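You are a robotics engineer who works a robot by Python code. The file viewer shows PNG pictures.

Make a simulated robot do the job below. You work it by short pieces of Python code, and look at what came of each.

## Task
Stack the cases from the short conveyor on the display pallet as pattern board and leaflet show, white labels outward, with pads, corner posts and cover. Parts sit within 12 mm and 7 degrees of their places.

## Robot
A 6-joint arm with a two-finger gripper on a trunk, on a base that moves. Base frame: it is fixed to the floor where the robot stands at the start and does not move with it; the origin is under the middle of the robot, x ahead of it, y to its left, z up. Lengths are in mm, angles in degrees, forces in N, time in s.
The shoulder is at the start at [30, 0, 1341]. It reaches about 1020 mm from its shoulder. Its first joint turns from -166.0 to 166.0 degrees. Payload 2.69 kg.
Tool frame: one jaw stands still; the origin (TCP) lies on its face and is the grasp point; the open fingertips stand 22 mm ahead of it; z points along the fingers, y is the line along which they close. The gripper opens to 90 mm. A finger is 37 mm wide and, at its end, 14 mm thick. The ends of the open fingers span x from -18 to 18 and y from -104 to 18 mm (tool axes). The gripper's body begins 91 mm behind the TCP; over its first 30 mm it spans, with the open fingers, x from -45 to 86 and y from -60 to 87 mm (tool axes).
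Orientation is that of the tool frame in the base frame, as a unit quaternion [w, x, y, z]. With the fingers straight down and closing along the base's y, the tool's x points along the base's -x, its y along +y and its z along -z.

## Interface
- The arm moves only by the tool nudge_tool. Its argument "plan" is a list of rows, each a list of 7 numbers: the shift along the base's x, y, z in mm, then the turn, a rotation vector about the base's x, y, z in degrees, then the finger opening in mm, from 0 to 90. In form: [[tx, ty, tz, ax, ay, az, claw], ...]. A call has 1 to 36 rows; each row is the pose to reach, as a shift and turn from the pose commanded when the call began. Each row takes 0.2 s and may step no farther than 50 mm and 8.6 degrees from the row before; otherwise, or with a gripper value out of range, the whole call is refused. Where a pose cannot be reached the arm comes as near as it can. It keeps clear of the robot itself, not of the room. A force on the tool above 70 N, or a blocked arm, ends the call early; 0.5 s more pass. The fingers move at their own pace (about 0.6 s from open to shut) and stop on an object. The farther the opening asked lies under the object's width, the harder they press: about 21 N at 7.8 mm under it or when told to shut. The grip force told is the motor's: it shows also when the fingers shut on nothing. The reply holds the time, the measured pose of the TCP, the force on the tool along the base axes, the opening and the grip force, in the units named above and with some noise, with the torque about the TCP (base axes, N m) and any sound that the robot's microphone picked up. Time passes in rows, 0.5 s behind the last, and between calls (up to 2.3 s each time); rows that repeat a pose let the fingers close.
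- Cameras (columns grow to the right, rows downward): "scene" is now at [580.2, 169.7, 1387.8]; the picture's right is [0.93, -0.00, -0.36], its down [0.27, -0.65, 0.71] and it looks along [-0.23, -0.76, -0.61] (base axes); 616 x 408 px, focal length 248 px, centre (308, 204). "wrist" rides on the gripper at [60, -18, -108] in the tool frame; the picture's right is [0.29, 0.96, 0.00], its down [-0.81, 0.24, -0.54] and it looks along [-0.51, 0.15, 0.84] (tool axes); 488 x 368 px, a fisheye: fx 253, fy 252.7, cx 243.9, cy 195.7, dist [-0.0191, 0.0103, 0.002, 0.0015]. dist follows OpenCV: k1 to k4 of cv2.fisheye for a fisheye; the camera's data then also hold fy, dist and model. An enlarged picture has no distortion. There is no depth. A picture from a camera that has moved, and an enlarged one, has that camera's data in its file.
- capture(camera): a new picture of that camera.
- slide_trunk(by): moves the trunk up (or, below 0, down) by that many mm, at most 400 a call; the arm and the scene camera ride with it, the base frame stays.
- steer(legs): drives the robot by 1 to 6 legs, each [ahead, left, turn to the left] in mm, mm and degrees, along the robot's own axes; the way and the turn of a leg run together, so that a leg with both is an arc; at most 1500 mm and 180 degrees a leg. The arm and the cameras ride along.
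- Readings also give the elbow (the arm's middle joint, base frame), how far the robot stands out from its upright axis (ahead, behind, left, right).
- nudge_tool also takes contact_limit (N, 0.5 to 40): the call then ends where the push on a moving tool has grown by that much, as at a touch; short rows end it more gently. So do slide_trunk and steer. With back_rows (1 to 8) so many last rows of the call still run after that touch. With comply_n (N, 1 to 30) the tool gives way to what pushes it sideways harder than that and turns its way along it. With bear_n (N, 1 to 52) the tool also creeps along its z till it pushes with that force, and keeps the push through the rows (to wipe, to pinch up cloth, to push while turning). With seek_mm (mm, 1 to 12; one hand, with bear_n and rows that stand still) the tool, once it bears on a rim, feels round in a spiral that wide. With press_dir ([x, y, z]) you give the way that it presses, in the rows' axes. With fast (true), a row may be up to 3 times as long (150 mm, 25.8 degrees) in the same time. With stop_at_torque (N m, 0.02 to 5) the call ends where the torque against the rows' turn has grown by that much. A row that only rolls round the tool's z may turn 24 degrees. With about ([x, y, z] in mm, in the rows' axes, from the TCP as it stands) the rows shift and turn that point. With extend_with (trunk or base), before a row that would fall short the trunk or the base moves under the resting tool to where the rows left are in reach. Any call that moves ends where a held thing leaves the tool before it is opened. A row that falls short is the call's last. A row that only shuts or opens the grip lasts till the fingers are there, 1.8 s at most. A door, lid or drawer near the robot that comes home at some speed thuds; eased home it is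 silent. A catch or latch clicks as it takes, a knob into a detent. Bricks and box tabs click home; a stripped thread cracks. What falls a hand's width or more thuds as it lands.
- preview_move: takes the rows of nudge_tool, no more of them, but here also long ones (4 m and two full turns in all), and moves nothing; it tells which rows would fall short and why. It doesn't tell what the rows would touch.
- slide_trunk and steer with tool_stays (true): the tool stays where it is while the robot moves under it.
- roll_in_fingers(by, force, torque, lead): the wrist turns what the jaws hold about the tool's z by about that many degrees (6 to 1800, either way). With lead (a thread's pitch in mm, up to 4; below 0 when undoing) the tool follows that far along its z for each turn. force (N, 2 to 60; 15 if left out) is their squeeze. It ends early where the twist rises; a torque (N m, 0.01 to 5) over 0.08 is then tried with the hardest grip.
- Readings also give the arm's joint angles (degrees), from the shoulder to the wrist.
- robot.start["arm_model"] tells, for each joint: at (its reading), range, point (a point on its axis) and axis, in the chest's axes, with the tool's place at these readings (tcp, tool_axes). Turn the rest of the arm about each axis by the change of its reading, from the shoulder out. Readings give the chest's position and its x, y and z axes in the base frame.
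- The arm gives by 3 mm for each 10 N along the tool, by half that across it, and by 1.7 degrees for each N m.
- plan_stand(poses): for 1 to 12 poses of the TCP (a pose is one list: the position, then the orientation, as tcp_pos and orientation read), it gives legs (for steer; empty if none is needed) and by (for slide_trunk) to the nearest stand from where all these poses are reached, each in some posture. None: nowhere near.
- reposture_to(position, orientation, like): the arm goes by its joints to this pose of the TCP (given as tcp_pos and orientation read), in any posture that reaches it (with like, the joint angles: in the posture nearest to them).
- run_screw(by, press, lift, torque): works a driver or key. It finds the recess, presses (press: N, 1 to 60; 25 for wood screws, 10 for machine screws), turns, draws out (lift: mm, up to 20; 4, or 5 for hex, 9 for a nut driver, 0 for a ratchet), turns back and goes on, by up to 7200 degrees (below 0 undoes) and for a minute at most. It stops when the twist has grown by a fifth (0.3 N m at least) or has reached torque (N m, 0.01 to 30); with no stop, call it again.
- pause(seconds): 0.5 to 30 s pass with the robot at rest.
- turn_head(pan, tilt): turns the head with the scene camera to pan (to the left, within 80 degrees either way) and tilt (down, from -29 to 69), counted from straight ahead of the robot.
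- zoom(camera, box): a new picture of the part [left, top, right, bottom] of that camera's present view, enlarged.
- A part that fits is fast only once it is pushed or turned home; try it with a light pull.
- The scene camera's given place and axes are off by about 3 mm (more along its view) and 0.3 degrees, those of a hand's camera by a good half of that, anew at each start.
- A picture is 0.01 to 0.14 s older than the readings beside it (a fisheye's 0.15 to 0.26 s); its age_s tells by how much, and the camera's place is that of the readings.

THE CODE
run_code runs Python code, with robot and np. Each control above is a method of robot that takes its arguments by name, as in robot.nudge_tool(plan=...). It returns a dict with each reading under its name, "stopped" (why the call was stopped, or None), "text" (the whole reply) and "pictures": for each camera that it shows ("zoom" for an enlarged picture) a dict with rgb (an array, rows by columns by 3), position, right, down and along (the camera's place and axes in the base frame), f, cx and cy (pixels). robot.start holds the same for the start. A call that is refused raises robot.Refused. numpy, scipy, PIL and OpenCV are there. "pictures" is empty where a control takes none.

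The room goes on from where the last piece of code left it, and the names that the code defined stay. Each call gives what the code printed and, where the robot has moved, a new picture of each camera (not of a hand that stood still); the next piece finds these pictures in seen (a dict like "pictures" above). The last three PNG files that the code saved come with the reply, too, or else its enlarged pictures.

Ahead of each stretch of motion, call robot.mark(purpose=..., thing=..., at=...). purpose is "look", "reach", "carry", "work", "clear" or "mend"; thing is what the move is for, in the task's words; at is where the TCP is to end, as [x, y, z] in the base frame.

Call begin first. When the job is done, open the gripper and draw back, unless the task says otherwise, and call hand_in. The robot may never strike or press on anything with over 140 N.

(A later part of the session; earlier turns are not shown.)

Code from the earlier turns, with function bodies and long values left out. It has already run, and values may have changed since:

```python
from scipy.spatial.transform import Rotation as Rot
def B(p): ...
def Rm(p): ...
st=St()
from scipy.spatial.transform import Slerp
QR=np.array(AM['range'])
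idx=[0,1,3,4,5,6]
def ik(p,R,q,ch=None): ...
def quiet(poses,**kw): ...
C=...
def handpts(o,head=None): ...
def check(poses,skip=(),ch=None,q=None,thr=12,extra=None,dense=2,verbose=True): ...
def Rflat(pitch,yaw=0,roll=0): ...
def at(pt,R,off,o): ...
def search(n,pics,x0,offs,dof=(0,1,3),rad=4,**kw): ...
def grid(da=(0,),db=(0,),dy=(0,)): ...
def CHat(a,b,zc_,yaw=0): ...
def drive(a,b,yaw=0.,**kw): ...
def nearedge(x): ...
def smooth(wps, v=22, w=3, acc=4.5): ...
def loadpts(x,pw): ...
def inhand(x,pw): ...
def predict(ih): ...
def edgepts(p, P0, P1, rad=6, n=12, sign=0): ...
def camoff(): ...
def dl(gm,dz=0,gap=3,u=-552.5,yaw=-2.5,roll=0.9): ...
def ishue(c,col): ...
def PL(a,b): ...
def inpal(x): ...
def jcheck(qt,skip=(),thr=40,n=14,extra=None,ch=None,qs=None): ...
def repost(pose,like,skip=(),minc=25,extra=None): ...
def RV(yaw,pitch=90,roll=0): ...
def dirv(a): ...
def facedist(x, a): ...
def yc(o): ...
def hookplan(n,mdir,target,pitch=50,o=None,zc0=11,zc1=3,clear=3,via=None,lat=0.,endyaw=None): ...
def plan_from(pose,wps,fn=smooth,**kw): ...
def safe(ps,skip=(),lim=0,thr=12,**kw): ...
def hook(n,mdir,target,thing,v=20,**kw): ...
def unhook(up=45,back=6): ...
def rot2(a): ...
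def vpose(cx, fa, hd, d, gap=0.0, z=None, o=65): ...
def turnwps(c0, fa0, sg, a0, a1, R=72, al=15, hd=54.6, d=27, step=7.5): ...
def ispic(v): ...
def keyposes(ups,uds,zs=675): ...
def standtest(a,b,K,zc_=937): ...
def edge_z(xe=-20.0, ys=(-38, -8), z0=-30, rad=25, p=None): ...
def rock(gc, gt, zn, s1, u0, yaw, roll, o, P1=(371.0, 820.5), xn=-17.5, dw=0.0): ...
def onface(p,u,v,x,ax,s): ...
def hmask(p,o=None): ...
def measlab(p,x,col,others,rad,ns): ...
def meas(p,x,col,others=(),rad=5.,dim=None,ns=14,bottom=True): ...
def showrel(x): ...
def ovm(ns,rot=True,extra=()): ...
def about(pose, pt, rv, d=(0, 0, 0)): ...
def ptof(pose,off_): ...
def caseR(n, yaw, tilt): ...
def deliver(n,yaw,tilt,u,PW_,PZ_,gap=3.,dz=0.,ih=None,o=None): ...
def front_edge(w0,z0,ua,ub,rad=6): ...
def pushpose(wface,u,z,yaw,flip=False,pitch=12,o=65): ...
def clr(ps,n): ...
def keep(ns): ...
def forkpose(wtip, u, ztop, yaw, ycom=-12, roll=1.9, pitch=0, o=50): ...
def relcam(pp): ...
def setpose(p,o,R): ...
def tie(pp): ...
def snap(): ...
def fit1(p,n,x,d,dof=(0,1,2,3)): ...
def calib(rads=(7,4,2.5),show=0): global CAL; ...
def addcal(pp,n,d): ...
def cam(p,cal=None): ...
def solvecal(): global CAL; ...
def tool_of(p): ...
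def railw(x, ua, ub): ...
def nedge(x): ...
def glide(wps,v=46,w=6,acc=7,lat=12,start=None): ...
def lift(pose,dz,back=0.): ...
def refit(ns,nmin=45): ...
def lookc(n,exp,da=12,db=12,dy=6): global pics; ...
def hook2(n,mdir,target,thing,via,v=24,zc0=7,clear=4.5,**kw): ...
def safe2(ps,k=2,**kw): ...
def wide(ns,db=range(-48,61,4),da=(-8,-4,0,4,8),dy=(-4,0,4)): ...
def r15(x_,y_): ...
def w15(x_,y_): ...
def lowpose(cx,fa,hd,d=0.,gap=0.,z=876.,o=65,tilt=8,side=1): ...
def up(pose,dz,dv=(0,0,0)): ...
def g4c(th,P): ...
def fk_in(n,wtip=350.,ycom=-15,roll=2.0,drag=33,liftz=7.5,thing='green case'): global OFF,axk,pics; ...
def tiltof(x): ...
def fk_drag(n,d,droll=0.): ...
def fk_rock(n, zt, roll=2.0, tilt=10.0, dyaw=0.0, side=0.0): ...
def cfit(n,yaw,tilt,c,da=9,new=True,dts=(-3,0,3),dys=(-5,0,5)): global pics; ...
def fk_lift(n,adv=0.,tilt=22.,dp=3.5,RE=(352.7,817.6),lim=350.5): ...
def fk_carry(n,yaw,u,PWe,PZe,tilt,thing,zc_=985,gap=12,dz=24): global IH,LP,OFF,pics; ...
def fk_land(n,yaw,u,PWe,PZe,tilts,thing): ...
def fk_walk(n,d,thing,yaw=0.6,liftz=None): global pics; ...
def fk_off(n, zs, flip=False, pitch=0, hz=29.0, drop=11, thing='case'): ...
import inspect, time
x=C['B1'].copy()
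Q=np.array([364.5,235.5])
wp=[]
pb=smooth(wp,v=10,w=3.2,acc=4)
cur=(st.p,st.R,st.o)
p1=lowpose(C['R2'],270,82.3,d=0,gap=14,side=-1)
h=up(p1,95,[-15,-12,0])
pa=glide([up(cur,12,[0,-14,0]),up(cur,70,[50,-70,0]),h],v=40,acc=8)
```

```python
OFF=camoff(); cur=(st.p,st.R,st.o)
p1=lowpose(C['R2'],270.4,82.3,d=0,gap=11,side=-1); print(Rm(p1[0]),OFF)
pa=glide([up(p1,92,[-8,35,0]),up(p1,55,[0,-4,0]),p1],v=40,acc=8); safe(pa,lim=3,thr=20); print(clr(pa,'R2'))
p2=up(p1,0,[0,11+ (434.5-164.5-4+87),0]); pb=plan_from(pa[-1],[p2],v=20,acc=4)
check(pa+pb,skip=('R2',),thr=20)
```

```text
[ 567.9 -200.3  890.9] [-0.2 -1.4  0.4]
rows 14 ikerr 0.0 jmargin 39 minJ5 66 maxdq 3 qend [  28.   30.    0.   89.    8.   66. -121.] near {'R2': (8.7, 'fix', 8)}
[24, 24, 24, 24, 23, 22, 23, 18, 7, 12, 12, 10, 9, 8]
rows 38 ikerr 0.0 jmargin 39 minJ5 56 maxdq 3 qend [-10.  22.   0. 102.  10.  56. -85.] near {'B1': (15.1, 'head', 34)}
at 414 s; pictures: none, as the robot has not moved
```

```python
robot.mark(purpose='reach',thing='red case in the middle row',at=list(map(float,p1[0]))); r=quiet(pa)
robot.mark(purpose='carry',thing='red case along the conveyor',at=list(map(float,p2[0]))); r=quiet(pb)
lookc('R2',[600,264,180],da=12,db=12,dy=6)
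C['B3'][1]=90; wide(['B3'],db=range(-100,25,4)); refit(['B1'])
ovm(['B1','B2','R2','R1','B3','R3','R4','B4'])
```

```text
tcp [ 567.7 -199.   890.9] cmd [ 567.9 -200.3  890.9] F [0.2 1.2 0.2] T [ -3.  14. -30.] o 64.5 g 0.0 
tcp [569.8 164.1 891.3] cmd [567.9 163.7 890.9] F [ 0.5 -3.5  0.3] T [-58.   2. -20.] o 64.5 g 0.3 
R2 [604.  266.4 876.7 179.8   0.    0. ] n [6, 18] med 0.08 inl 1.0
B3 [754.5  96.6 876.7 180.3   0.    0. ] n [17] med 0.05 inl 1.0
B1 [409.1 186.8  89.5] 68 |
at 423 s; pictures: scene, wrist, a.png, b.png
```

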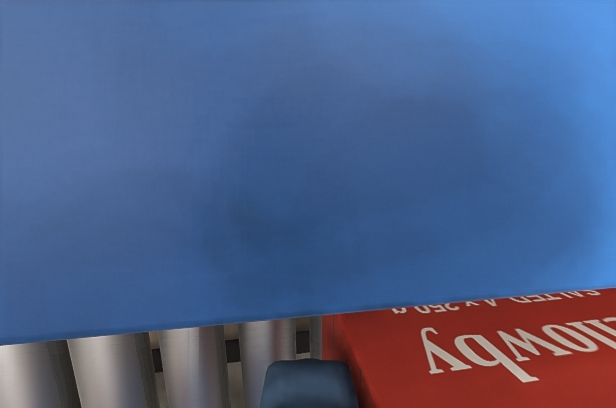

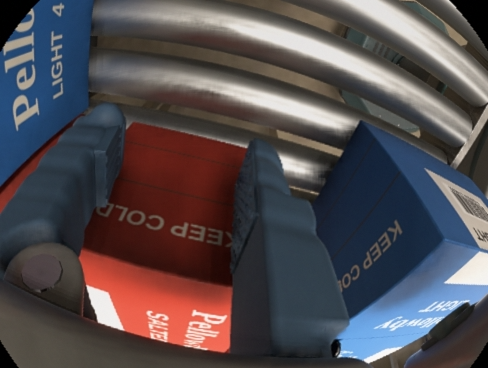

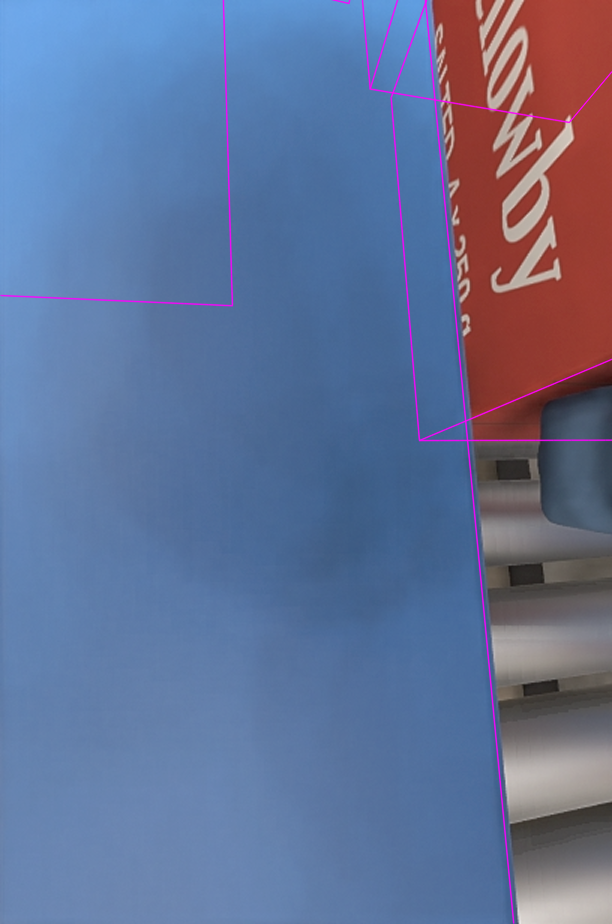

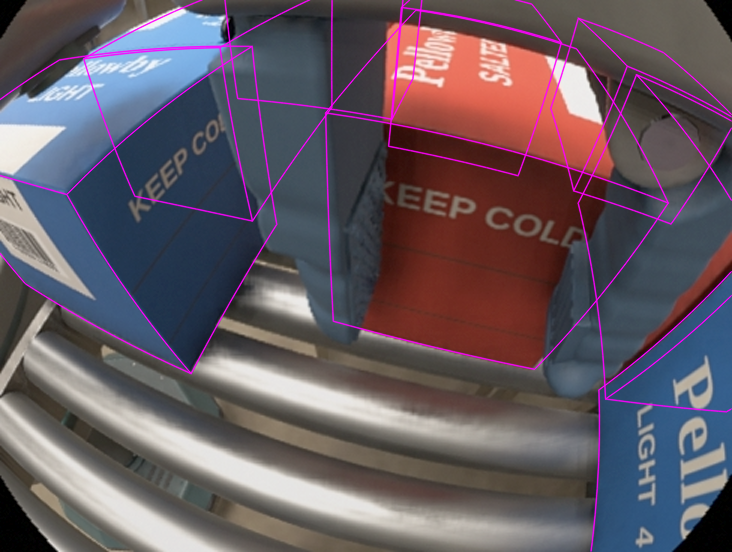

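```python
cur=(st.p,st.R,st.o); C['R3'][1]=266
app,mv=hookplan('B3',180,[384,14],zc0=7,clear=4.5)
Rh=Slerp([0,1],Rot.concatenate([st.R,app[0][1]]))
via=[up(cur,14,[0,-14,0]),(B([590,125,985]),Rh(.12),65),(B([720,120,1015]),Rh(.62),65)]
pa=glide(via+app,v=42,w=7,acc=8); safe(pa,lim=-1,thr=25,skip=('B3',)); print(clr(pa,'B3'),clr(pa[:6],'R2'))
e=mv[-1]; s0=app[-1]; print(Rm(s0[0]),Rm(mv[0][0]),Rm(e[0]))
mv2=[up(mv[0],0,[0,3,0]),up(e,0,[200,20,0]),up(e,0,[100,3,0]),e]
pb=plan_from(pa[-1],mv2,v=22,acc=4); check(pa+pb,skip=('B3',),thr=20)
print([Rm(p[0])[:2].round().tolist() for p in pb])
```

```text
rows 25 ikerr 0.0 jmargin 45 minJ5 26 maxdq 9 qend [-8. 34.  0. 80. -8. 26. 11.] near {'pads': (14.7, 'fix', 21), 'B1': (16.3, 'head', 0), 'R2': (0.7, 'fix', 0)}
[52, 52, 48, 42, 44, 49, 49, 50, 51, 53, 58, 55, 50, 49, 48, 45, 40, 34, 29, 26, 23, 19, 12, 4, 3] [1, 9, 16, 23, 30, 42]
[820.8 129.9 951.2] [794.4 124.5 948.1] [446.1  46.5 948.1]
rows 49 ikerr 0.0 jmargin 1 minJ5 9 maxdq 9 qend [  1. -16.   0. 146.  10.  11. -12.] near {'pads': (14.7, 'fix', 21), 'B1': (16.3, 'head', 0), 'R2': (0.7, 'fix', 0)}
[[819.0, 130.0], [813.0, 130.0], [804.0, 129.0], [791.0, 127.0], [775.0, 122.0], [755.0, 115.0], [736.0, 106.0], [717.0, 97.0], [698.0, 87.0], [678.0, 78.0], [659.0, 71.0], [639.0, 65.0], [619.0, 60.0], [598.0, 56.0], [577.0, 53.0], [556.0, 51.0], [536.0, 49.0], [515.0, 47.0], [494.0, 46.0], [477.0, 46.0], [463.0, 46.0], [454.0, 46.0], [448.0, 46.0], [446.0, 46.0]]
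at 423 s; pictures: none, as the robot has not moved
```

```python
for pit in (54,57,60):
    app,mv=hookplan('B3',180,[384,10],zc0=7,clear=4.5,pitch=pit)
    Rh=Slerp([0,1],Rot.concatenate([st.R,app[0][1]]))
    via=[up(cur,14,[0,-14,0]),(B([590,125,985]),Rh(.12),65),(B([720,120,1015]),Rh(.62),65)]
    pa=glide(via+app,v=42,w=7,acc=8); e=mv[-1]
    mv2=[up(mv[0],0,[0,3,0]),up(e,0,[200,24,0]),up(e,0,[100,5,0]),e]
    pb=plan_from(pa[-1],mv2,v=22,acc=4); check(pa+pb,skip=('B3',),thr=20); print(clr(pa,'B3'))
    if pit==57: sel=(pa,pb,app,e)
```

```text
rows 48 ikerr 0.0 jmargin 4 minJ5 15 maxdq 9 qend [  1. -15.   0. 143.   8.  16. -10.] near {'pads': (14.2, 'fix', 20), 'B1': (16.4, 'head', 0), 'R2': (0.8, 'fix', 0)}
[52, 52, 48, 42, 45, 49, 49, 50, 51, 54, 58, 53, 49, 49, 47, 43, 36, 29, 25, 23, 19, 13, 4, 4]
rows 48 ikerr 0.0 jmargin 6 minJ5 19 maxdq 9 qend [  1. -14.   0. 141.   5.  20.  -8.] near {'pads': (13.9, 'fix', 20), 'B1': (16.3, 'head', 0), 'R2': (0.8, 'fix', 0)}
[52, 52, 48, 42, 44, 49, 49, 49, 50, 53, 57, 54, 50, 50, 48, 43, 37, 30, 25, 22, 18, 12, 4, 4]
rows 48 ikerr 0.0 jmargin 8 minJ5 23 maxdq 8 qend [  1. -13.   0. 139.   4.  24.  -7.] near {'pads': (13.7, 'fix', 20), 'B1': (16.3, 'head', 0), 'R2': (0.8, 'fix', 0)}
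[52, 52, 48, 42, 44, 49, 49, 49, 50, 52, 57, 55, 51, 50, 48, 44, 37, 30, 25, 22, 17, 11, 4, 4]
at 423 s; pictures: none, as the robot has not moved
```

```python
pa,pb,app,e=sel
pa1=glide(via[:1]+[(B([590,125,985]),Slerp([0,1],Rot.concatenate([st.R,app[0][1]]))(.12),65),(B([720,120,1015]),Slerp([0,1],Rot.concatenate([st.R,app[0][1]]))(.62),65),app[0]],v=42,w=7,acc=8)
safe(pa1,lim=-1,thr=20)
robot.mark(purpose='reach',thing='blue case with its label to the back',at=list(map(float,app[1][0]))); r=quiet(pa1)
pics=snap(); wide(['B3'],db=range(-20,21,4)); refit(['R2','R3','B1'],nmin=25); ovm(['B3','R2','R3','B1'],rot=False)
```

```text
rows 22 ikerr 0.0 jmargin 45 minJ5 42 maxdq 8 qend [-8. 36.  0. 69. -4. 42.  7.] near {'pads': (13.9, 'fix', 21), 'B1': (16.3, 'head', 0), 'R2': (0.7, 'fix', 0)}
tcp [823.4 130.7 980.8] cmd [822.7 130.  982. ] F [-0.3 -0.3  0.6] T [  5.   8. -10.] o 64.5 g 0.1 
B3 [753.5  92.  876.7 180.6   0.    0. ] n [11, 23] med 0.08 inl 0.89
R2 not seen
R3 [755.6 262.6   1. ] 39 | B1 not seen
at 428 s; pictures: scene, wrist, a.png, b.png
```

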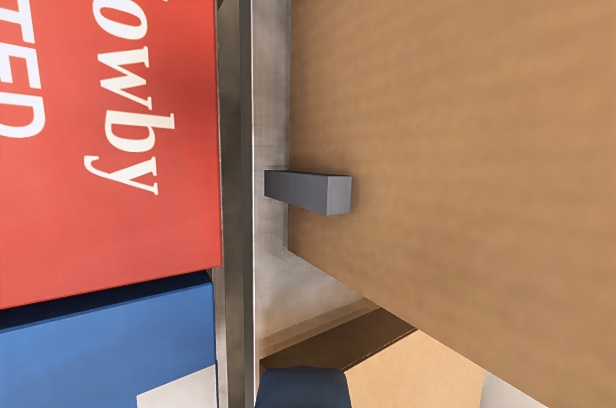

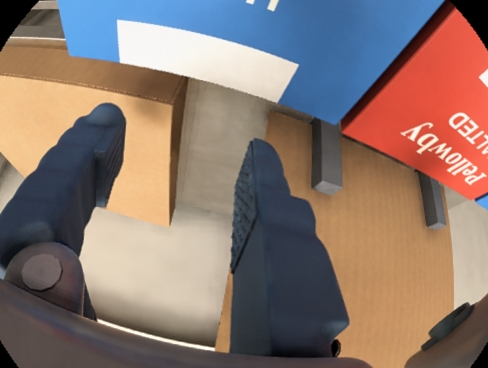

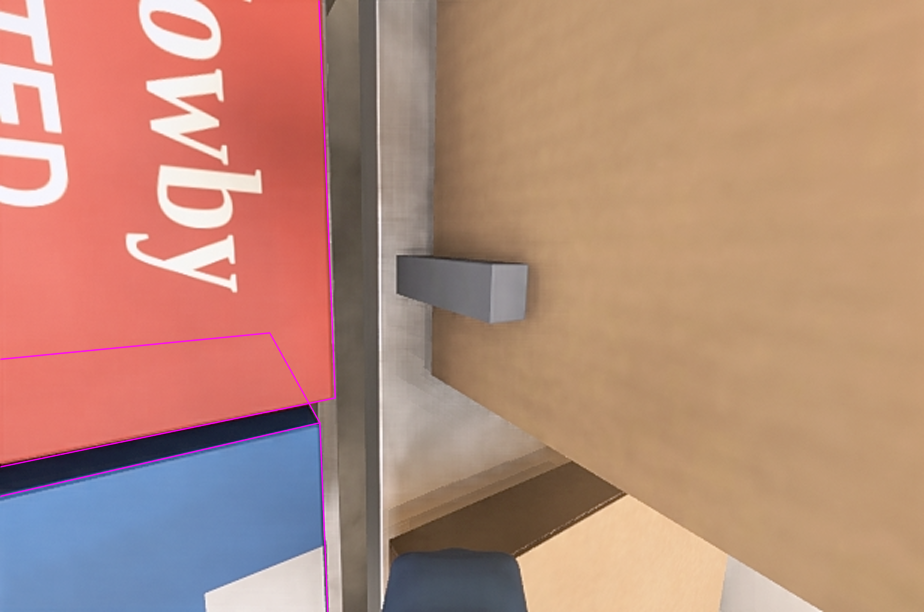

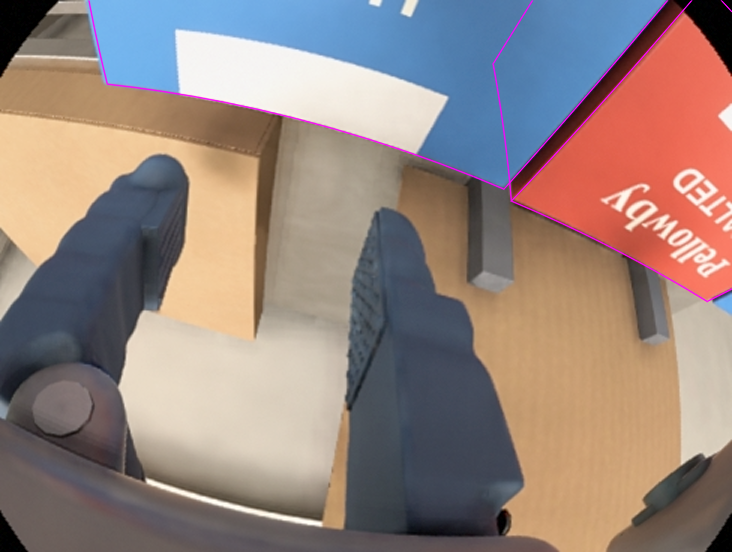

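```python
PB2=list(pics); OFF=camoff()
app,mv=hookplan('B3',180,[387,10],zc0=7,clear=4.5,pitch=57); e=mv[-1]
pa=smooth([app[1]],v=14,acc=5); mv2=[up(mv[0],0,[0,3,0]),up(e,0,[200,24,0]),up(e,0,[100,5,0]),e]
pb=plan_from(pa[-1],mv2,v=22,acc=4); safe(pa+pb,skip=('B3',),thr=20)
robot.mark(purpose='carry',thing='blue case to the front rail',at=list(map(float,e[0]))); r=quiet(pa+pb)
lookc('B3',[387,10,180],da=12,db=20,dy=6); wide(['B1'],db=range(-60,13,4)); ovm(['B3','R2','R3','B1','B2'],rot=False)
```

```text
rows 29 ikerr 0.0 jmargin 6 minJ5 19 maxdq 5 qend [  1. -14.   0. 141.   5.  20.  -8.] near {'pads': (14.0, 'fix', 0)}
tcp [453.3  42.3 947.6] cmd [450.6  42.5 946.7] F [6.2 0.3 6.9] T [-22.   3. 110.] o 64.5 g 0.1 
B3 [389.6  15.1 876.7 180.9   0.    0. ] n [31, 14] med 0.2 inl 1.0
B1 [410.1 186.9 876.7  89.6   0.    0. ] n [8, 22] med 0.14 inl 1.0
at 434 s; pictures: scene, wrist, a.png, b.png
```

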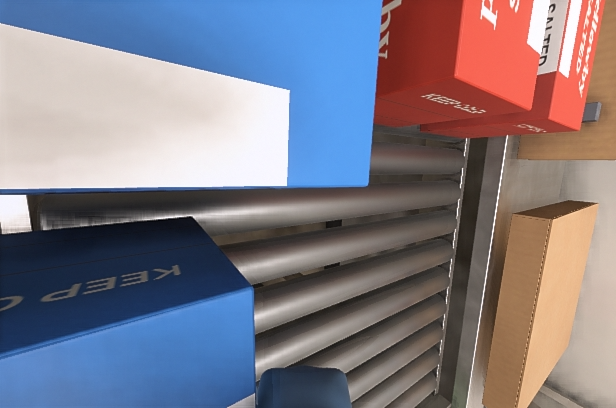

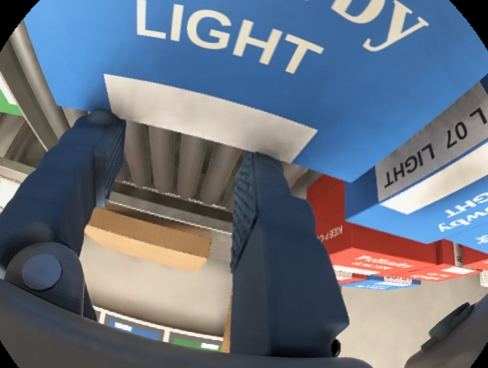

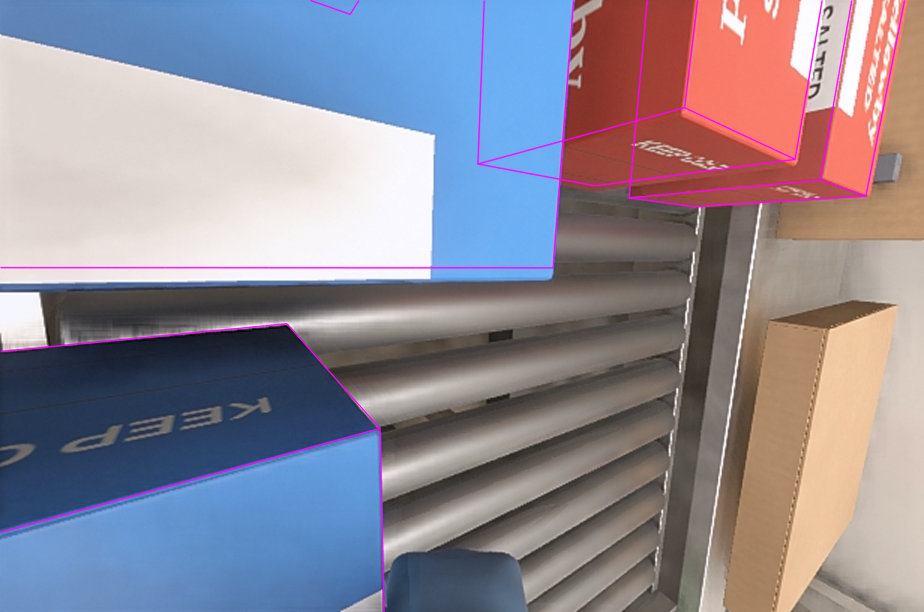

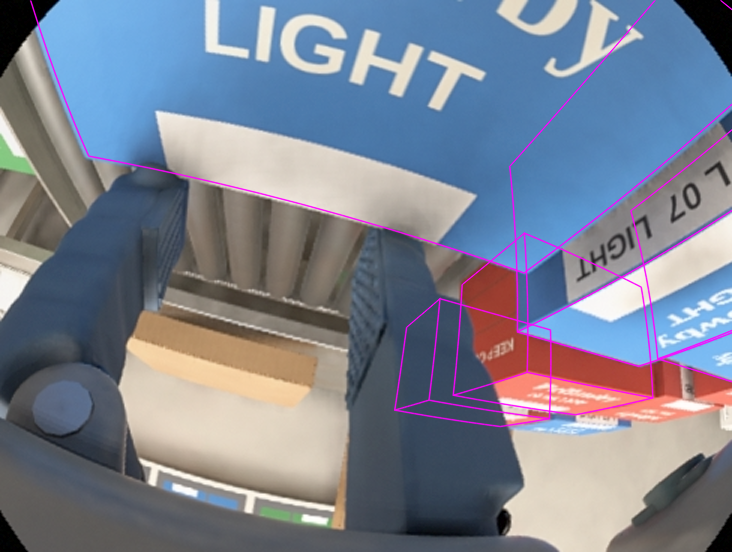

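```python
cur=(st.p,st.R,st.o); e=up(cur,0,[-6.5,0,0]); p0=smooth([e],v=5,acc=3)
C['B3'][0]-=6.5; C['B3'][1]=14
u1=up(e,10,[9,0,0]); u2=up(e,55,[25,10,0])
p1=lowpose(C['B4'],90,82.3,d=0,gap=12,side=1,z=880); print(Rm(p1[0]))
Rh=Slerp([0,1],Rot.concatenate([st.R,p1[1]]))
h=up(p1,85,[0,-5,0])
pa=plan_from(p0[-1],[u1,u2,(B([600,270,1030]),Rh(.55),65),h],fn=glide,v=46,w=7,acc=8)
check(pa,thr=25); print(clr(pa[:6],'B3'))
pd=plan_from(pa[-1],[up(p1,45),p1],fn=glide,v=30,acc=8); p2=up(p1,0,[0,-12-455,0]); pb=plan_from(pd[-1],[p2],v=20,acc=4)
check(pa+pd+pb,skip=('B4','R3','B3'),thr=25)
```

```text
[720.3 548.1 894.4]
rows 24 ikerr 88.7 jmargin 6 minJ5 20 maxdq 21 qend [-39.  66.   0.  12.  -7.  97. -54.] near {'B4': (23.4, 'fix', 23), 'B3': (-0.1, 'fix', 0)}
[1, 10, 25, 40, 49, 52]
rows 60 ikerr 88.7 jmargin 6 minJ5 20 maxdq 21 qend [ -6.  42.   0.  67.  -8.  72. -83.] near {'R4': (12.3, 'head', 37), 'R2': (12.3, 'head', 46)}
at 434 s; pictures: none, as the robot has not moved
```

```python
print(QR.tolist(), idx)
def tst(ch,poses,like):
    out=[]
    for k,(p,R,o) in poses.items():
        best=None
        for l in like:
            q,e=ik(p,R,np.array(l,float),ch); m=np.minimum(q-QR[:,0],QR[:,1]-q)[idx].min()
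            sc=(e>1)*1000+max(0,5-m)
            if best is None or sc<best[0]: best=(sc,q,e,m)
        out.append(f"{k}:{'X%d'%best[2] if best[2]>1 else ''}{best[1][idx].round().astype(int).tolist()}")
    return ' '.join(out)
Rpad=Rflat(90,-90)
print(Rm(Rpad.apply([0,1,0])),Rm(Rpad.apply([1,0,0])))
K={'h':h,'p1':p1,'p2':p2,'stB1':at([455,-52,935],Rflat(55,2),[16.8,yc(55),3],55),'pad':(B([885,290,1120]),Rpad,30),'padup':(B([885,290,1220]),Rpad,30)}
for a,b in [(100,250),(130,250),(150,250),(150,200)]:
    for zc in (937,1100,1250): print((a,b,zc),tst(CHat(a,b,zc),K,[[0,40,0,60,0,70,-80],[0,40,0,60,0,70,80]]))
```

```text
[[-164.0, 164.0], [-84.0, 118.0], [0.0, 0.0], [2.0, 147.0], [-164.0, 164.0], [-115.0, 115.0], [-172.0, 172.0]] [0, 1, 3, 4, 5, 6]
[1. 0. 0.] [-0.  1. -0.]
(100, 250, 937) h:[-29, 42, 55, -7, 88, -62] p1:[-29, 44, 64, -7, 76, -60] p2:[13, 33, 83, -9, 62, -100] stB1:[54, -2, 131, 47, 40, -90] pad:X66[-3, 55, 12, 0, 106, 93] padup:X110[-3, 49, 12, 0, 108, 93]
(100, 250, 1100) h:[-29, 47, 70, -8, 67, -59] p1:[-29, 53, 72, -8, 59, -57] p2:[13, 44, 90, -11, 44, -96] stB1:[54, 18, 140, -92, -28, 41] pad:X11[-3, 66, 12, 0, 102, 93] padup:X42[-3, 59, 12, 0, 105, 93]
(100, 250, 1250) h:[-29, 58, 73, -9, 53, -57] p1:[-29, 67, 69, -9, 48, -55] p2:[13, 60, 88, -15, 32, -91] stB1:[54, 44, 137, -55, -35, -1] pad:[-3, 64, 38, 0, 79, 93] padup:[-3, 69, 12, 0, 99, 93]
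(130, 250, 937) h:[-30, 37, 63, -7, 84, -60] p1:[-31, 39, 72, -7, 73, -58] p2:[14, 29, 90, -9, 60, -100] stB1:[58, -4, 133, 47, 43, -94] pad:X45[-3, 54, 12, 0, 110, 93] padup:X90[-3, 48, 12, 0, 111, 93]
(130, 250, 1100) h:[-30, 43, 77, -8, 64, -57] p1:[-31, 50, 79, -8, 55, -55] p2:[14, 41, 97, -12, 41, -96] stB1:[59, 17, 142, 87, 30, -142] pad:[-3, 55, 33, 0, 92, 93] padup:X20[-3, 58, 12, 0, 108, 93]
(130, 250, 1250) h:[-30, 55, 80, -9, 49, -55] p1:[-31, 64, 76, -10, 44, -53] p2:[14, 57, 94, -17, 28, -90] stB1:[59, 44, 140, -57, -37, -5] pad:[-3, 57, 53, 0, 71, 93] padup:[-3, 54, 43, 0, 84, 93]
(150, 250, 937) h:[-31, 34, 68, -7, 82, -59] p1:[-32, 37, 76, -7, 71, -57] p2:[14, 26, 94, -9, 58, -100] stB1:[62, -6, 134, 47, 45, -96] pad:X31[-3, 53, 12, 0, 112, 93] padup:X77[-3, 47, 12, 0, 113, 93]
(150, 250, 1100) h:[-31, 41, 82, -8, 62, -56] p1:[-32, 48, 84, -9, 53, -54] p2:[14, 39, 101, -13, 39, -95] stB1:[62, 16, 144, 85, 31, -143] pad:[-3, 49, 45, 0, 87, 93] padup:X6[-3, 58, 12, 0, 110, 93]
(150, 250, 1250) h:[-31, 53, 84, -9, 47, -53] p1:[-32, 62, 81, -10, 42, -52] p2:[14, 56, 98, -19, 25, -88] stB1:[62, 43, 141, -58, -37, -7] pad:[-3, 53, 60, 0, 67, 93] padup:[-3, 49, 52, 0, 79, 93]
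(150, 200, 937) h:[-35, 38, 60, -7, 86, -55] p1:[-35, 41, 69, -7, 75, -54] p2:[9, 25, 96, -9, 58, -95] stB1:[57, -12, 140, 47, 42, -92] pad:X34[-7, 54, 12, 0, 111, 97] padup:X80[-7, 47, 12, 0, 113, 97]
(150, 200, 1100) h:[-35, 45, 75, -7, 66, -53] p1:[-35, 51, 76, -8, 57, -51] p2:[9, 38, 103, -13, 38, -90] stB1:[57, 12, 151, 95, 29, -150] pad:[-7, 50, 42, 0, 88, 97] padup:X9[-7, 58, 12, 0, 110, 97]
(150, 200, 1250) h:[-35, 56, 77, -8, 51, -51] p1:[-35, 65, 74, -9, 46, -49] p2:[9, 55, 101, -19, 25, -82] stB1:[57, 44, 148, -47, -42, -15] pad:[-7, 54, 59, 0, 68, 97] padup:[-7, 50, 50, 0, 80, 97]
at 434 s; pictures: none, as the robot has not moved
```

```python
u2=up(e,62,[25,0,0]); pu=plan_from(p0[-1],[u1,u2],fn=glide,v=30,acc=8); safe(p0+pu,skip=('B3',),thr=20)
robot.mark(purpose='carry',thing='blue case to the front rail',at=list(map(float,e[0]))); r=quiet(p0)
robot.mark(purpose='clear',thing='blue case',at=list(map(float,u2[0]))); r=quiet(pu)
pics=snap(); refit(['B3','B1'],nmin=20)
robot.mark(purpose='reach',thing='far left blue case',at=list(map(float,p1[0]))); r=drive(130,250)
pics=snap(); refit(['B1','B2','R2','R3','R4','B4','R1'],nmin=25); ovm(['B3','R2','R3','B1','B2','R4','B4','R1'],rot=False)
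```

```text
rows 9 ikerr 0.0 jmargin 5 minJ5 20 maxdq 3 qend [  1. -15.   0. 132.   3.  30.  -5.] near {}
tcp [446.8  43.8 950.3] cmd [444.1  42.5 946.7] F [ 6.  -0.1  8.2] T [ 61.  20. 160.] o 64.5 g 0.0 
tcp [ 470.4   41.1 1007.6] cmd [ 469.1   42.5 1008.7] F [ 0.1  0.1 -0.2] T [ 3. 22. 10.] o 64.5 g 0.0 
B3 [385.1  15.1 181.3] 43 | B1 [408.9 184.3  89.2] 48 | 
base [128.8 248.5  -0.5] tcp [ 569.8  243.3 1007.8] F [ 0.1 -0.1 -0.2] 
R2 [601.1 262.  179.5] 94 | R3 [759.6 258.8  -0.1] 71 | R4 [594.6 432.4  -0.9] 76 | B4 [754.7 435.    0.5] 78 | R1 [447.5 454.3 -87.4] 30 |
at 438 s; pictures: scene, wrist, a.png, b.png
```

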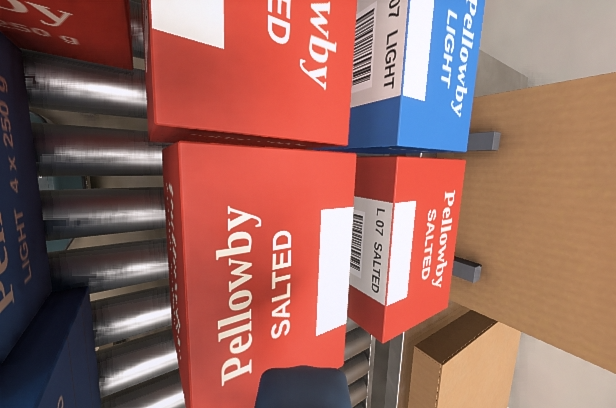

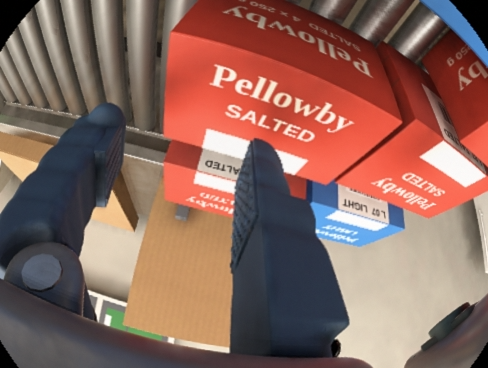

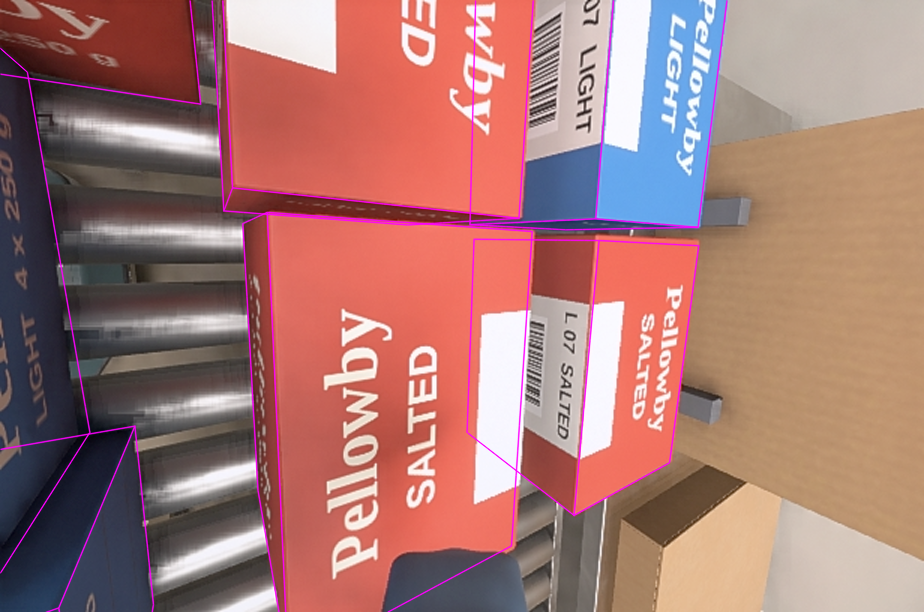

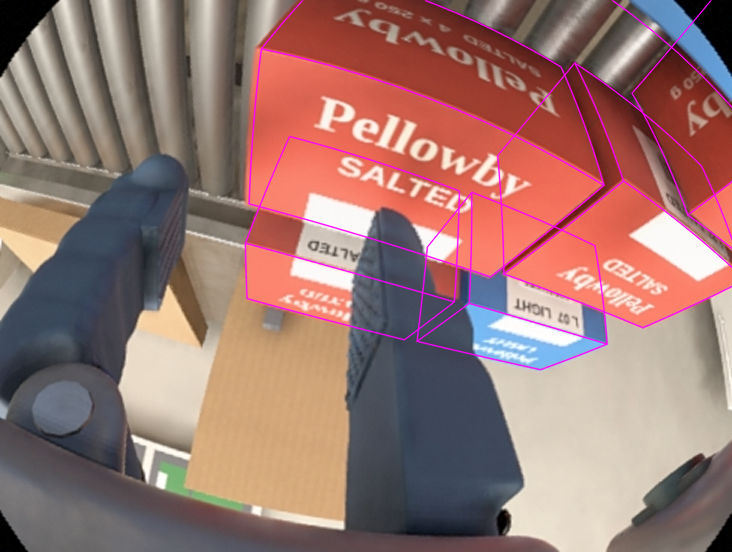

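```python
PB3=list(pics); keep(['R2','R3','R4','B4']); OFF=camoff(); print(OFF)
p1=lowpose(C['B4'],90.3,82.3,d=0,gap=12,side=1,z=882); h=up(p1,80,[0,-2,0])
Rh=Slerp([0,1],Rot.concatenate([st.R,p1[1]]))
pa=glide([(B([660,420,1005]),Rh(.6),65),h],v=46,w=7,acc=8); safe(pa,lim=5,thr=25)
robot.mark(purpose='reach',thing='far left blue case',at=list(map(float,p1[0]))); r=quiet(pa)
pics=snap(); refit(['R4','B4'],nmin=25); ovm(['R4','B4','R1'],rot=True)
```

```text
[-0.9  0.5 -1.3]
rows 20 ikerr 0.0 jmargin 16 minJ5 31 maxdq 6 qend [-31.  38.   0.  62.  -7.  84. -60.] near {'B4': (20.4, 'fix', 18)}
tcp [720.7 546.1 975.8] cmd [720.1 546.  975.2] F [-0.3  0.6 -0.3] T [ 3. 22. 10.] o 64.5 g 0.1 
R4 [595.2 434.2  -0.7] 88 | B4 [753.6 436.8   0.6] 85 |
at 443 s; pictures: scene, wrist, a.png, b.png
```

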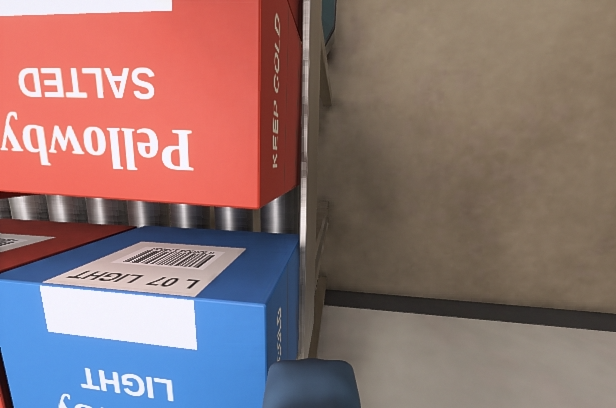

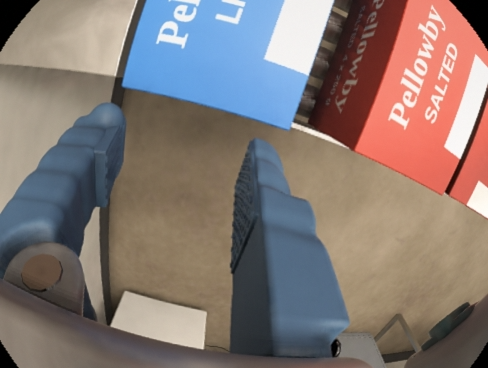

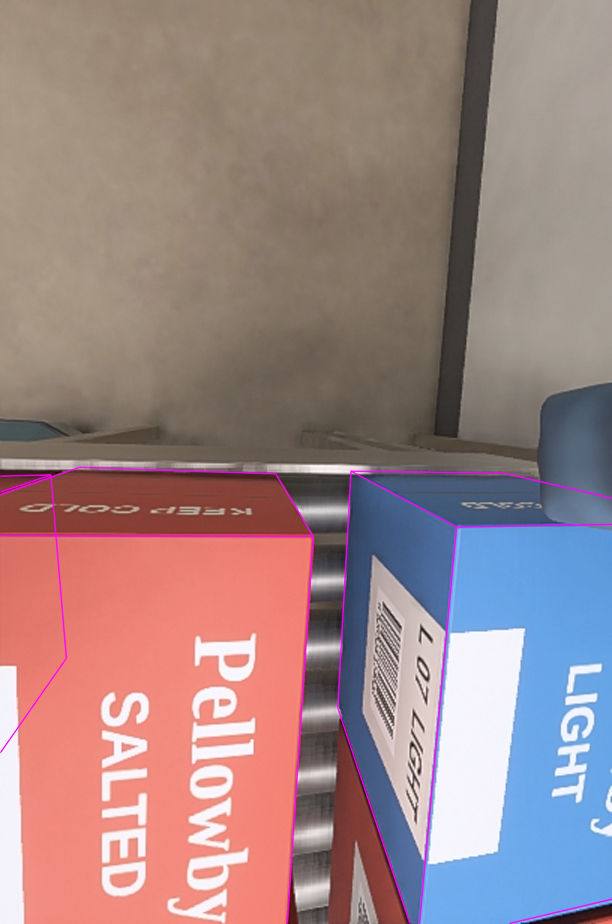

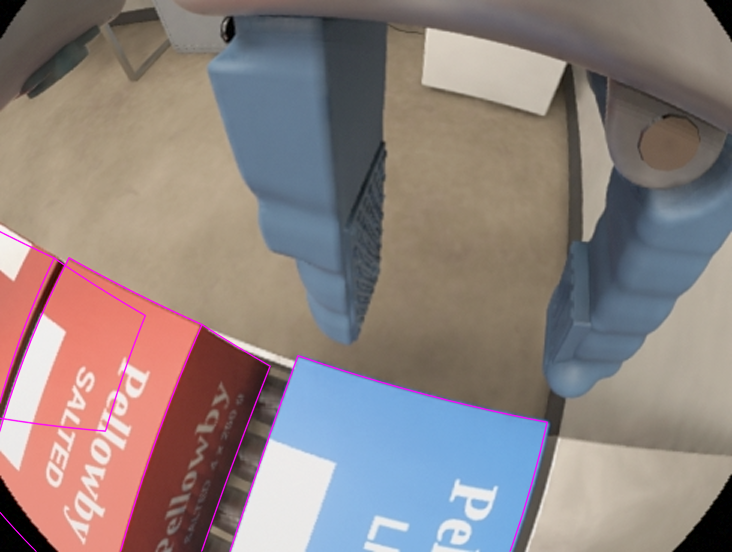

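```python
OFF=camoff(); p1=lowpose(C['B4'],90.3,82.3,d=0,gap=10,side=1,z=882)
pd=glide([up(p1,45),p1],v=30,acc=8); safe(pd,lim=4,thr=20)
p2=up(p1,0,[0,-10-330,0]); pb=plan_from(pd[-1],[p2],v=19,acc=4); safe(pd+pb,skip=('B4','R3'),thr=20,lim=5)
r=quiet(pd)
robot.mark(purpose='carry',thing='blue case along the back row',at=list(map(float,up(p1,0,[0,-470,0])[0]))); r=quiet(pb)
lookc('B4',[754,108,0],da=8,db=12,dy=6)
C['R4'][1]=200; C['R2'][1]=-60; C['R3'][1]=-57; C['R1'][1]=217; C['B2'][1]=81; C['B1'][1]=-56; C['B3'][1]=-193
wide(['R4'],db=range(-100,61,4)); ovm(['B3','R2','R3','B1','B2','R4','B4','R1'],rot=True)
```

```text
rows 7 ikerr 0.0 jmargin 31 minJ5 74 maxdq 3 qend [-31.  39.   0.  71.  -7.  74. -59.] near {'B4': (5.8, 'fix', 3)}
rows 30 ikerr 0.0 jmargin 31 minJ5 60 maxdq 3 qend [  1.  27.   0.  93.  -9.  60. -88.] near {'R4': (14.1, 'head', 13), 'R2': (14.1, 'head', 22)}
tcp [720.7 545.8 896.3] cmd [719.9 545.8 896.2] F [ 0.2 -0.2  0.1] T [ 36. -36.  20.] o 64.5 g 0.1 
tcp [721.  207.2 896.7] cmd [719.9 205.8 896.2] F [-0.6  7.8  0.9] T [ 91.  84. 190.] o 64.5 g 0.4 
B4 [759.4 111.9 876.7   5.5   0.    0. ] n [2, 5] med 0.11 inl 0.9
R4 [596.1 191.9 876.7  -1.4   0.    0. ] n [7, 20] med 0.11 inl 1.0
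at 450 s; pictures: scene, wrist, a.png, b.png
```

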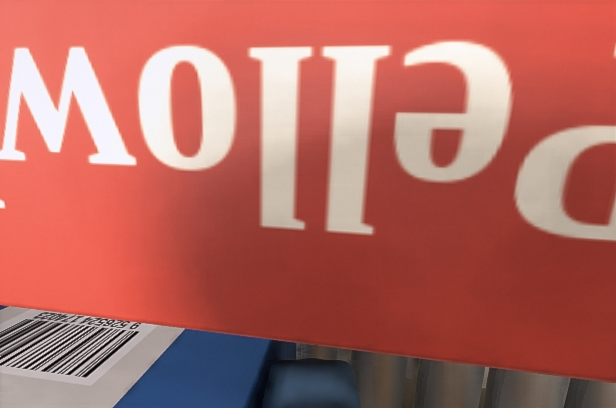

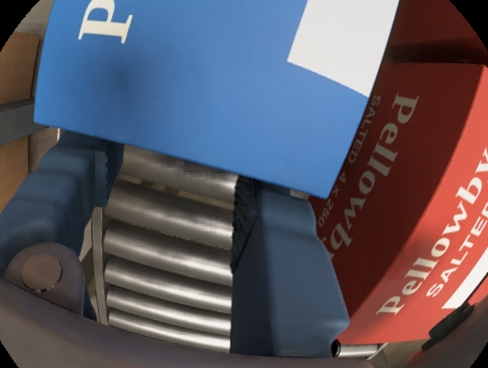

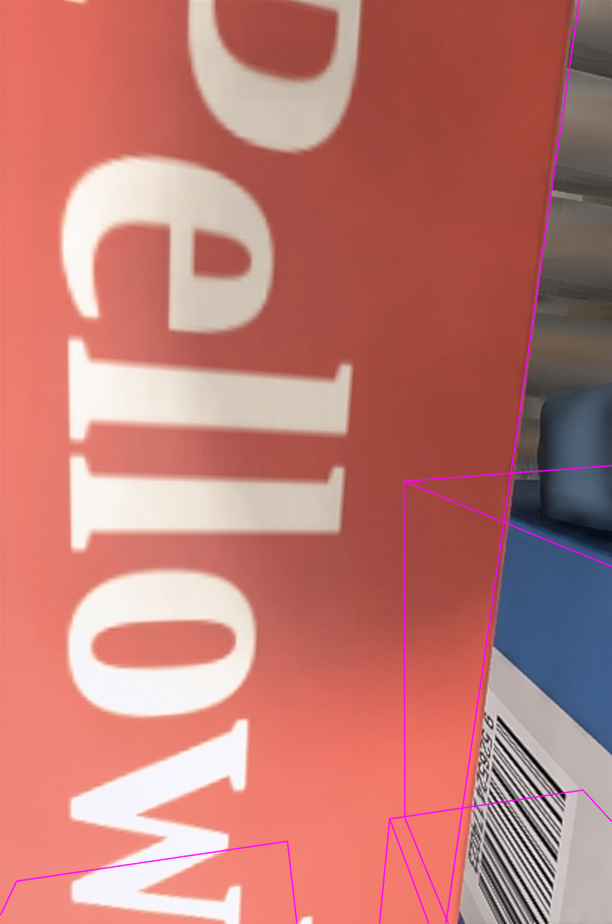

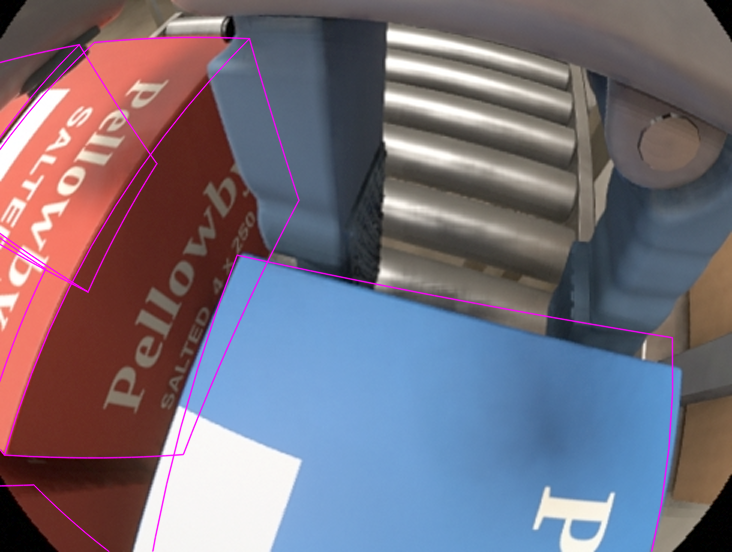

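```python
cur=(st.p,st.R,st.o); p3=up(cur,0,[0,-130,0]); pb=smooth([p3],v=17,acc=4); C['B4'][:4]=[754,108,876.7,0]
safe(pb,skip=('B4','R3'),thr=20,lim=5); r=quiet(pb+[pb[-1]])
lookc('B4',[754,-22,0],da=8,db=12,dy=3)
wide(['R4'],db=range(-80,21,4)); C['R2'][1]=-190; C['R3'][1]=-187; ovm(['B3','R2','R3','B1','B2','R4','B4','R1'],rot=True)
```

```text
rows 12 ikerr 0.0 jmargin 54 minJ5 60 maxdq 2 qend [  13.   29.    0.   89.   -9.   60. -101.] near {'R4': (14.1, 'head', 0)}
tcp [720.5  77.1 897.4] cmd [719.9  75.8 896.2] F [0.4 7.  0.1] T [ 79. 103. 260.] o 64.5 g 0.2 
B4 [755.4 -22.5 876.7   1.1   0.    0. ] n [2, 13] med 0.14 inl 0.94
R4 [592.7 190.3 876.7   1.2   0.    0. ] n [6, 12] med 0.08 inl 1.0
at 453 s; pictures: scene, wrist, a.png, b.png
```

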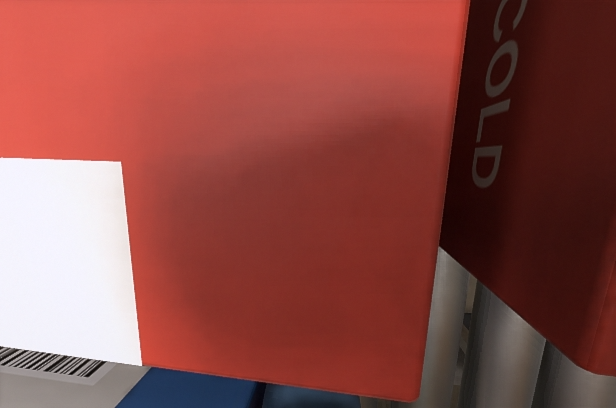

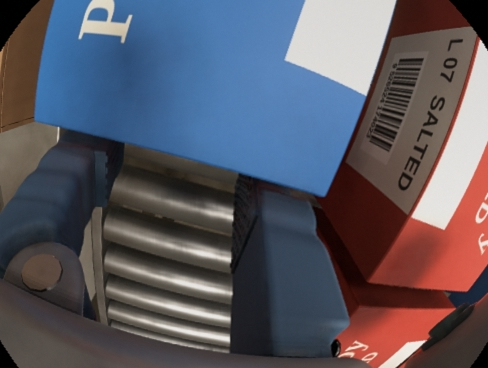

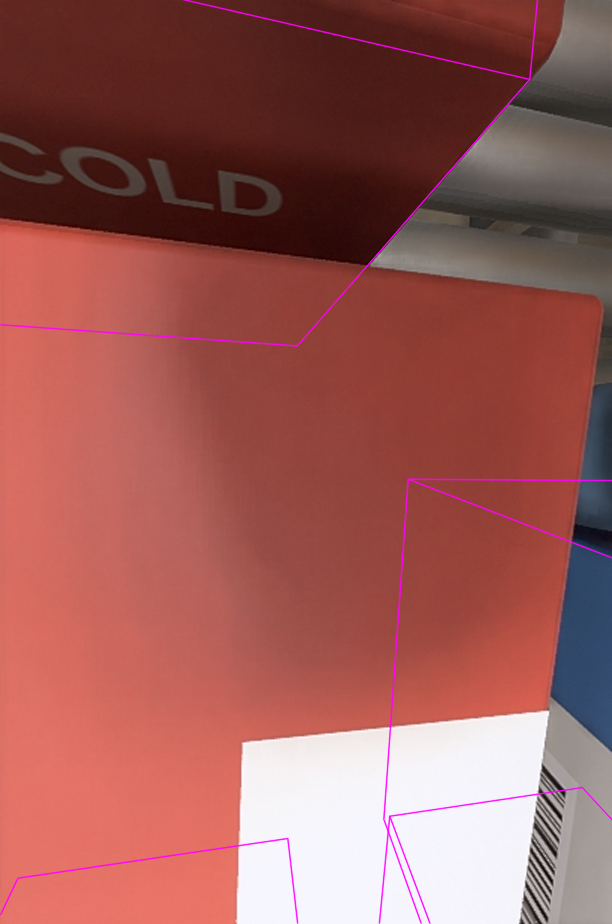

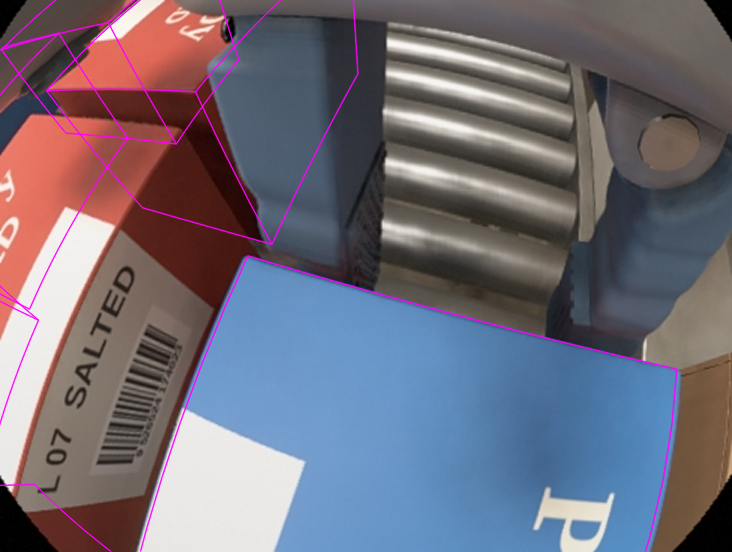

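```python
C['R2'][:4]=[600,5,876.7,180]
search('R2',pics,C['R2'],grid((-8,-4,0,4,8),range(-24,25,3),(-4,-2,0,2,4)),dof=(0,1,3))
search('R4',pics,C['R4'],grid((-8,-4,0,4,8),range(-12,13,3),(-4,-2,0,2,4)),dof=(0,1,3))
ovm(['R2','R4','B4'],rot=True)
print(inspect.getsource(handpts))
```

```text
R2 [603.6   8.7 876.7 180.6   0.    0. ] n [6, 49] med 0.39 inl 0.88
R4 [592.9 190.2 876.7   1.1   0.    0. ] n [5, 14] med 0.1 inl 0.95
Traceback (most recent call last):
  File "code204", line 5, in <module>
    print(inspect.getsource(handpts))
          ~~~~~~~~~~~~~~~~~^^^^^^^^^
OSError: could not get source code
at 453 s; pictures: a.png, b.png
```

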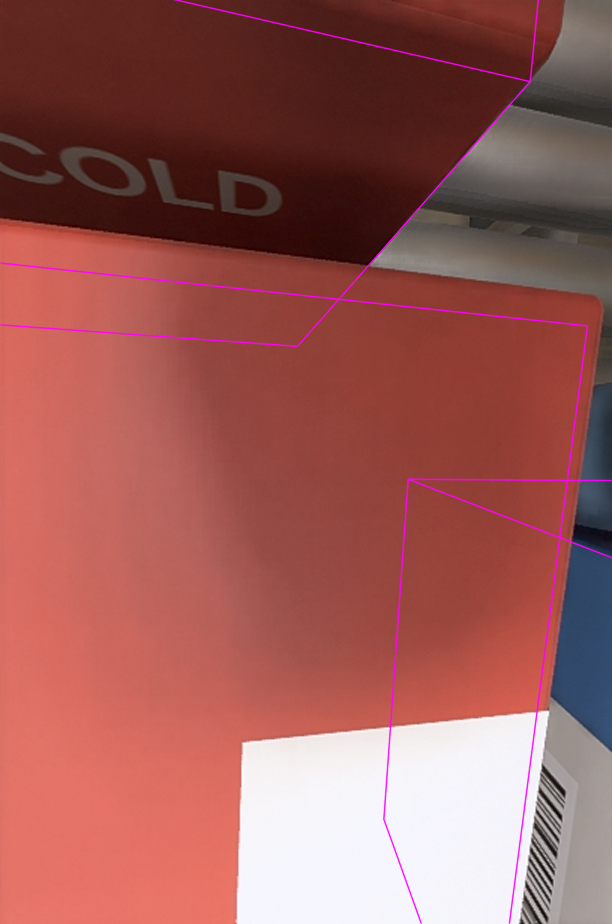

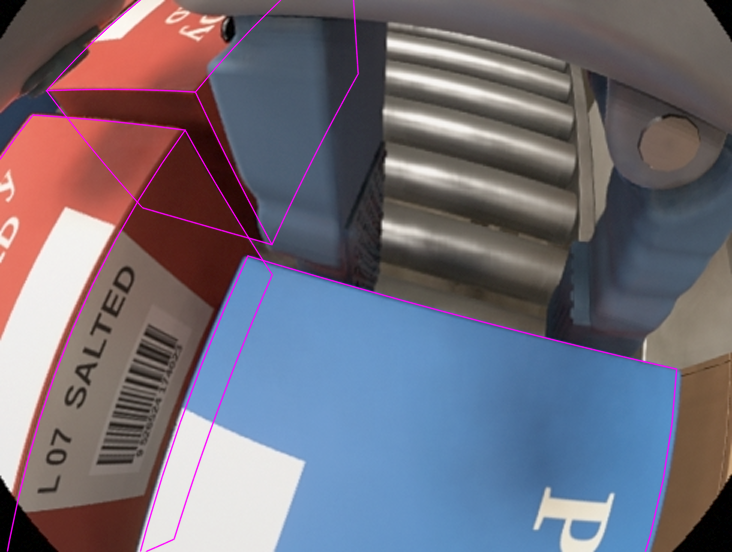

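```python
C['R2'][:4]=[603.6,9.5,876.7,180.6]; C['R3'][:2]=[759,-187]; C['B3'][0]=385
cur=(st.p,st.R,st.o)
app,mv=hookplan('R2',270,[604,-190],pitch=45,o=55,zc0=13,zc1=5,clear=1.5)
Rh=Slerp([0,1],Rot.concatenate([st.R,app[0][1]]))
via=[up(cur,14,[0,9,0]),(B([712,100,975]),Rh(.15),62),(B([620,100,1000]),Rh(.7),58)]
pa=glide(via+[app[0]],v=40,w=7,acc=8); safe(pa,lim=-1,thr=25); print(Rm(app[0][0]))
robot.mark(purpose='reach',thing='red case in the middle row',at=list(map(float,app[1][0]))); r=quiet(pa)
pics=snap(); refit(['R2','R4'],nmin=20); wide(['B2','R1'],db=range(-24,25,4)); ovm(['R2','R4','B4','B2','R1','B1'],rot=True)
```

```text
rows 16 ikerr 0.0 jmargin 22 minJ5 60 maxdq 5 qend [  37.   21.    0.   97.   33.   93. -137.] near {'R4': (15.6, 'head', 0), 'R2': (21.9, 'head', 0), 'B4': (-3.4, 'fix', 0)}
Traceback (most recent call last):
  File "code205", line 6, in <module>
    pa=glide(via+[app[0]],v=40,w=7,acc=8); safe(pa,lim=-1,thr=25); print(Rm(app[0][0]))
                                           ~~~~^^^^^^^^^^^^^^^^^^
  File "code81", line 21, in safe
    if c['err']>1 or c['jm']<1.5 or c['j5']<10 or c['dq']>25 or bad: raise RuntimeError('path check failed')
                                                                     ^^^^^^^^^^^^^^^^^^^^^^^^^^^^^^^^^^^^^^^
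RuntimeError: path check failed
at 453 s; pictures: none, as the robot has not moved
```

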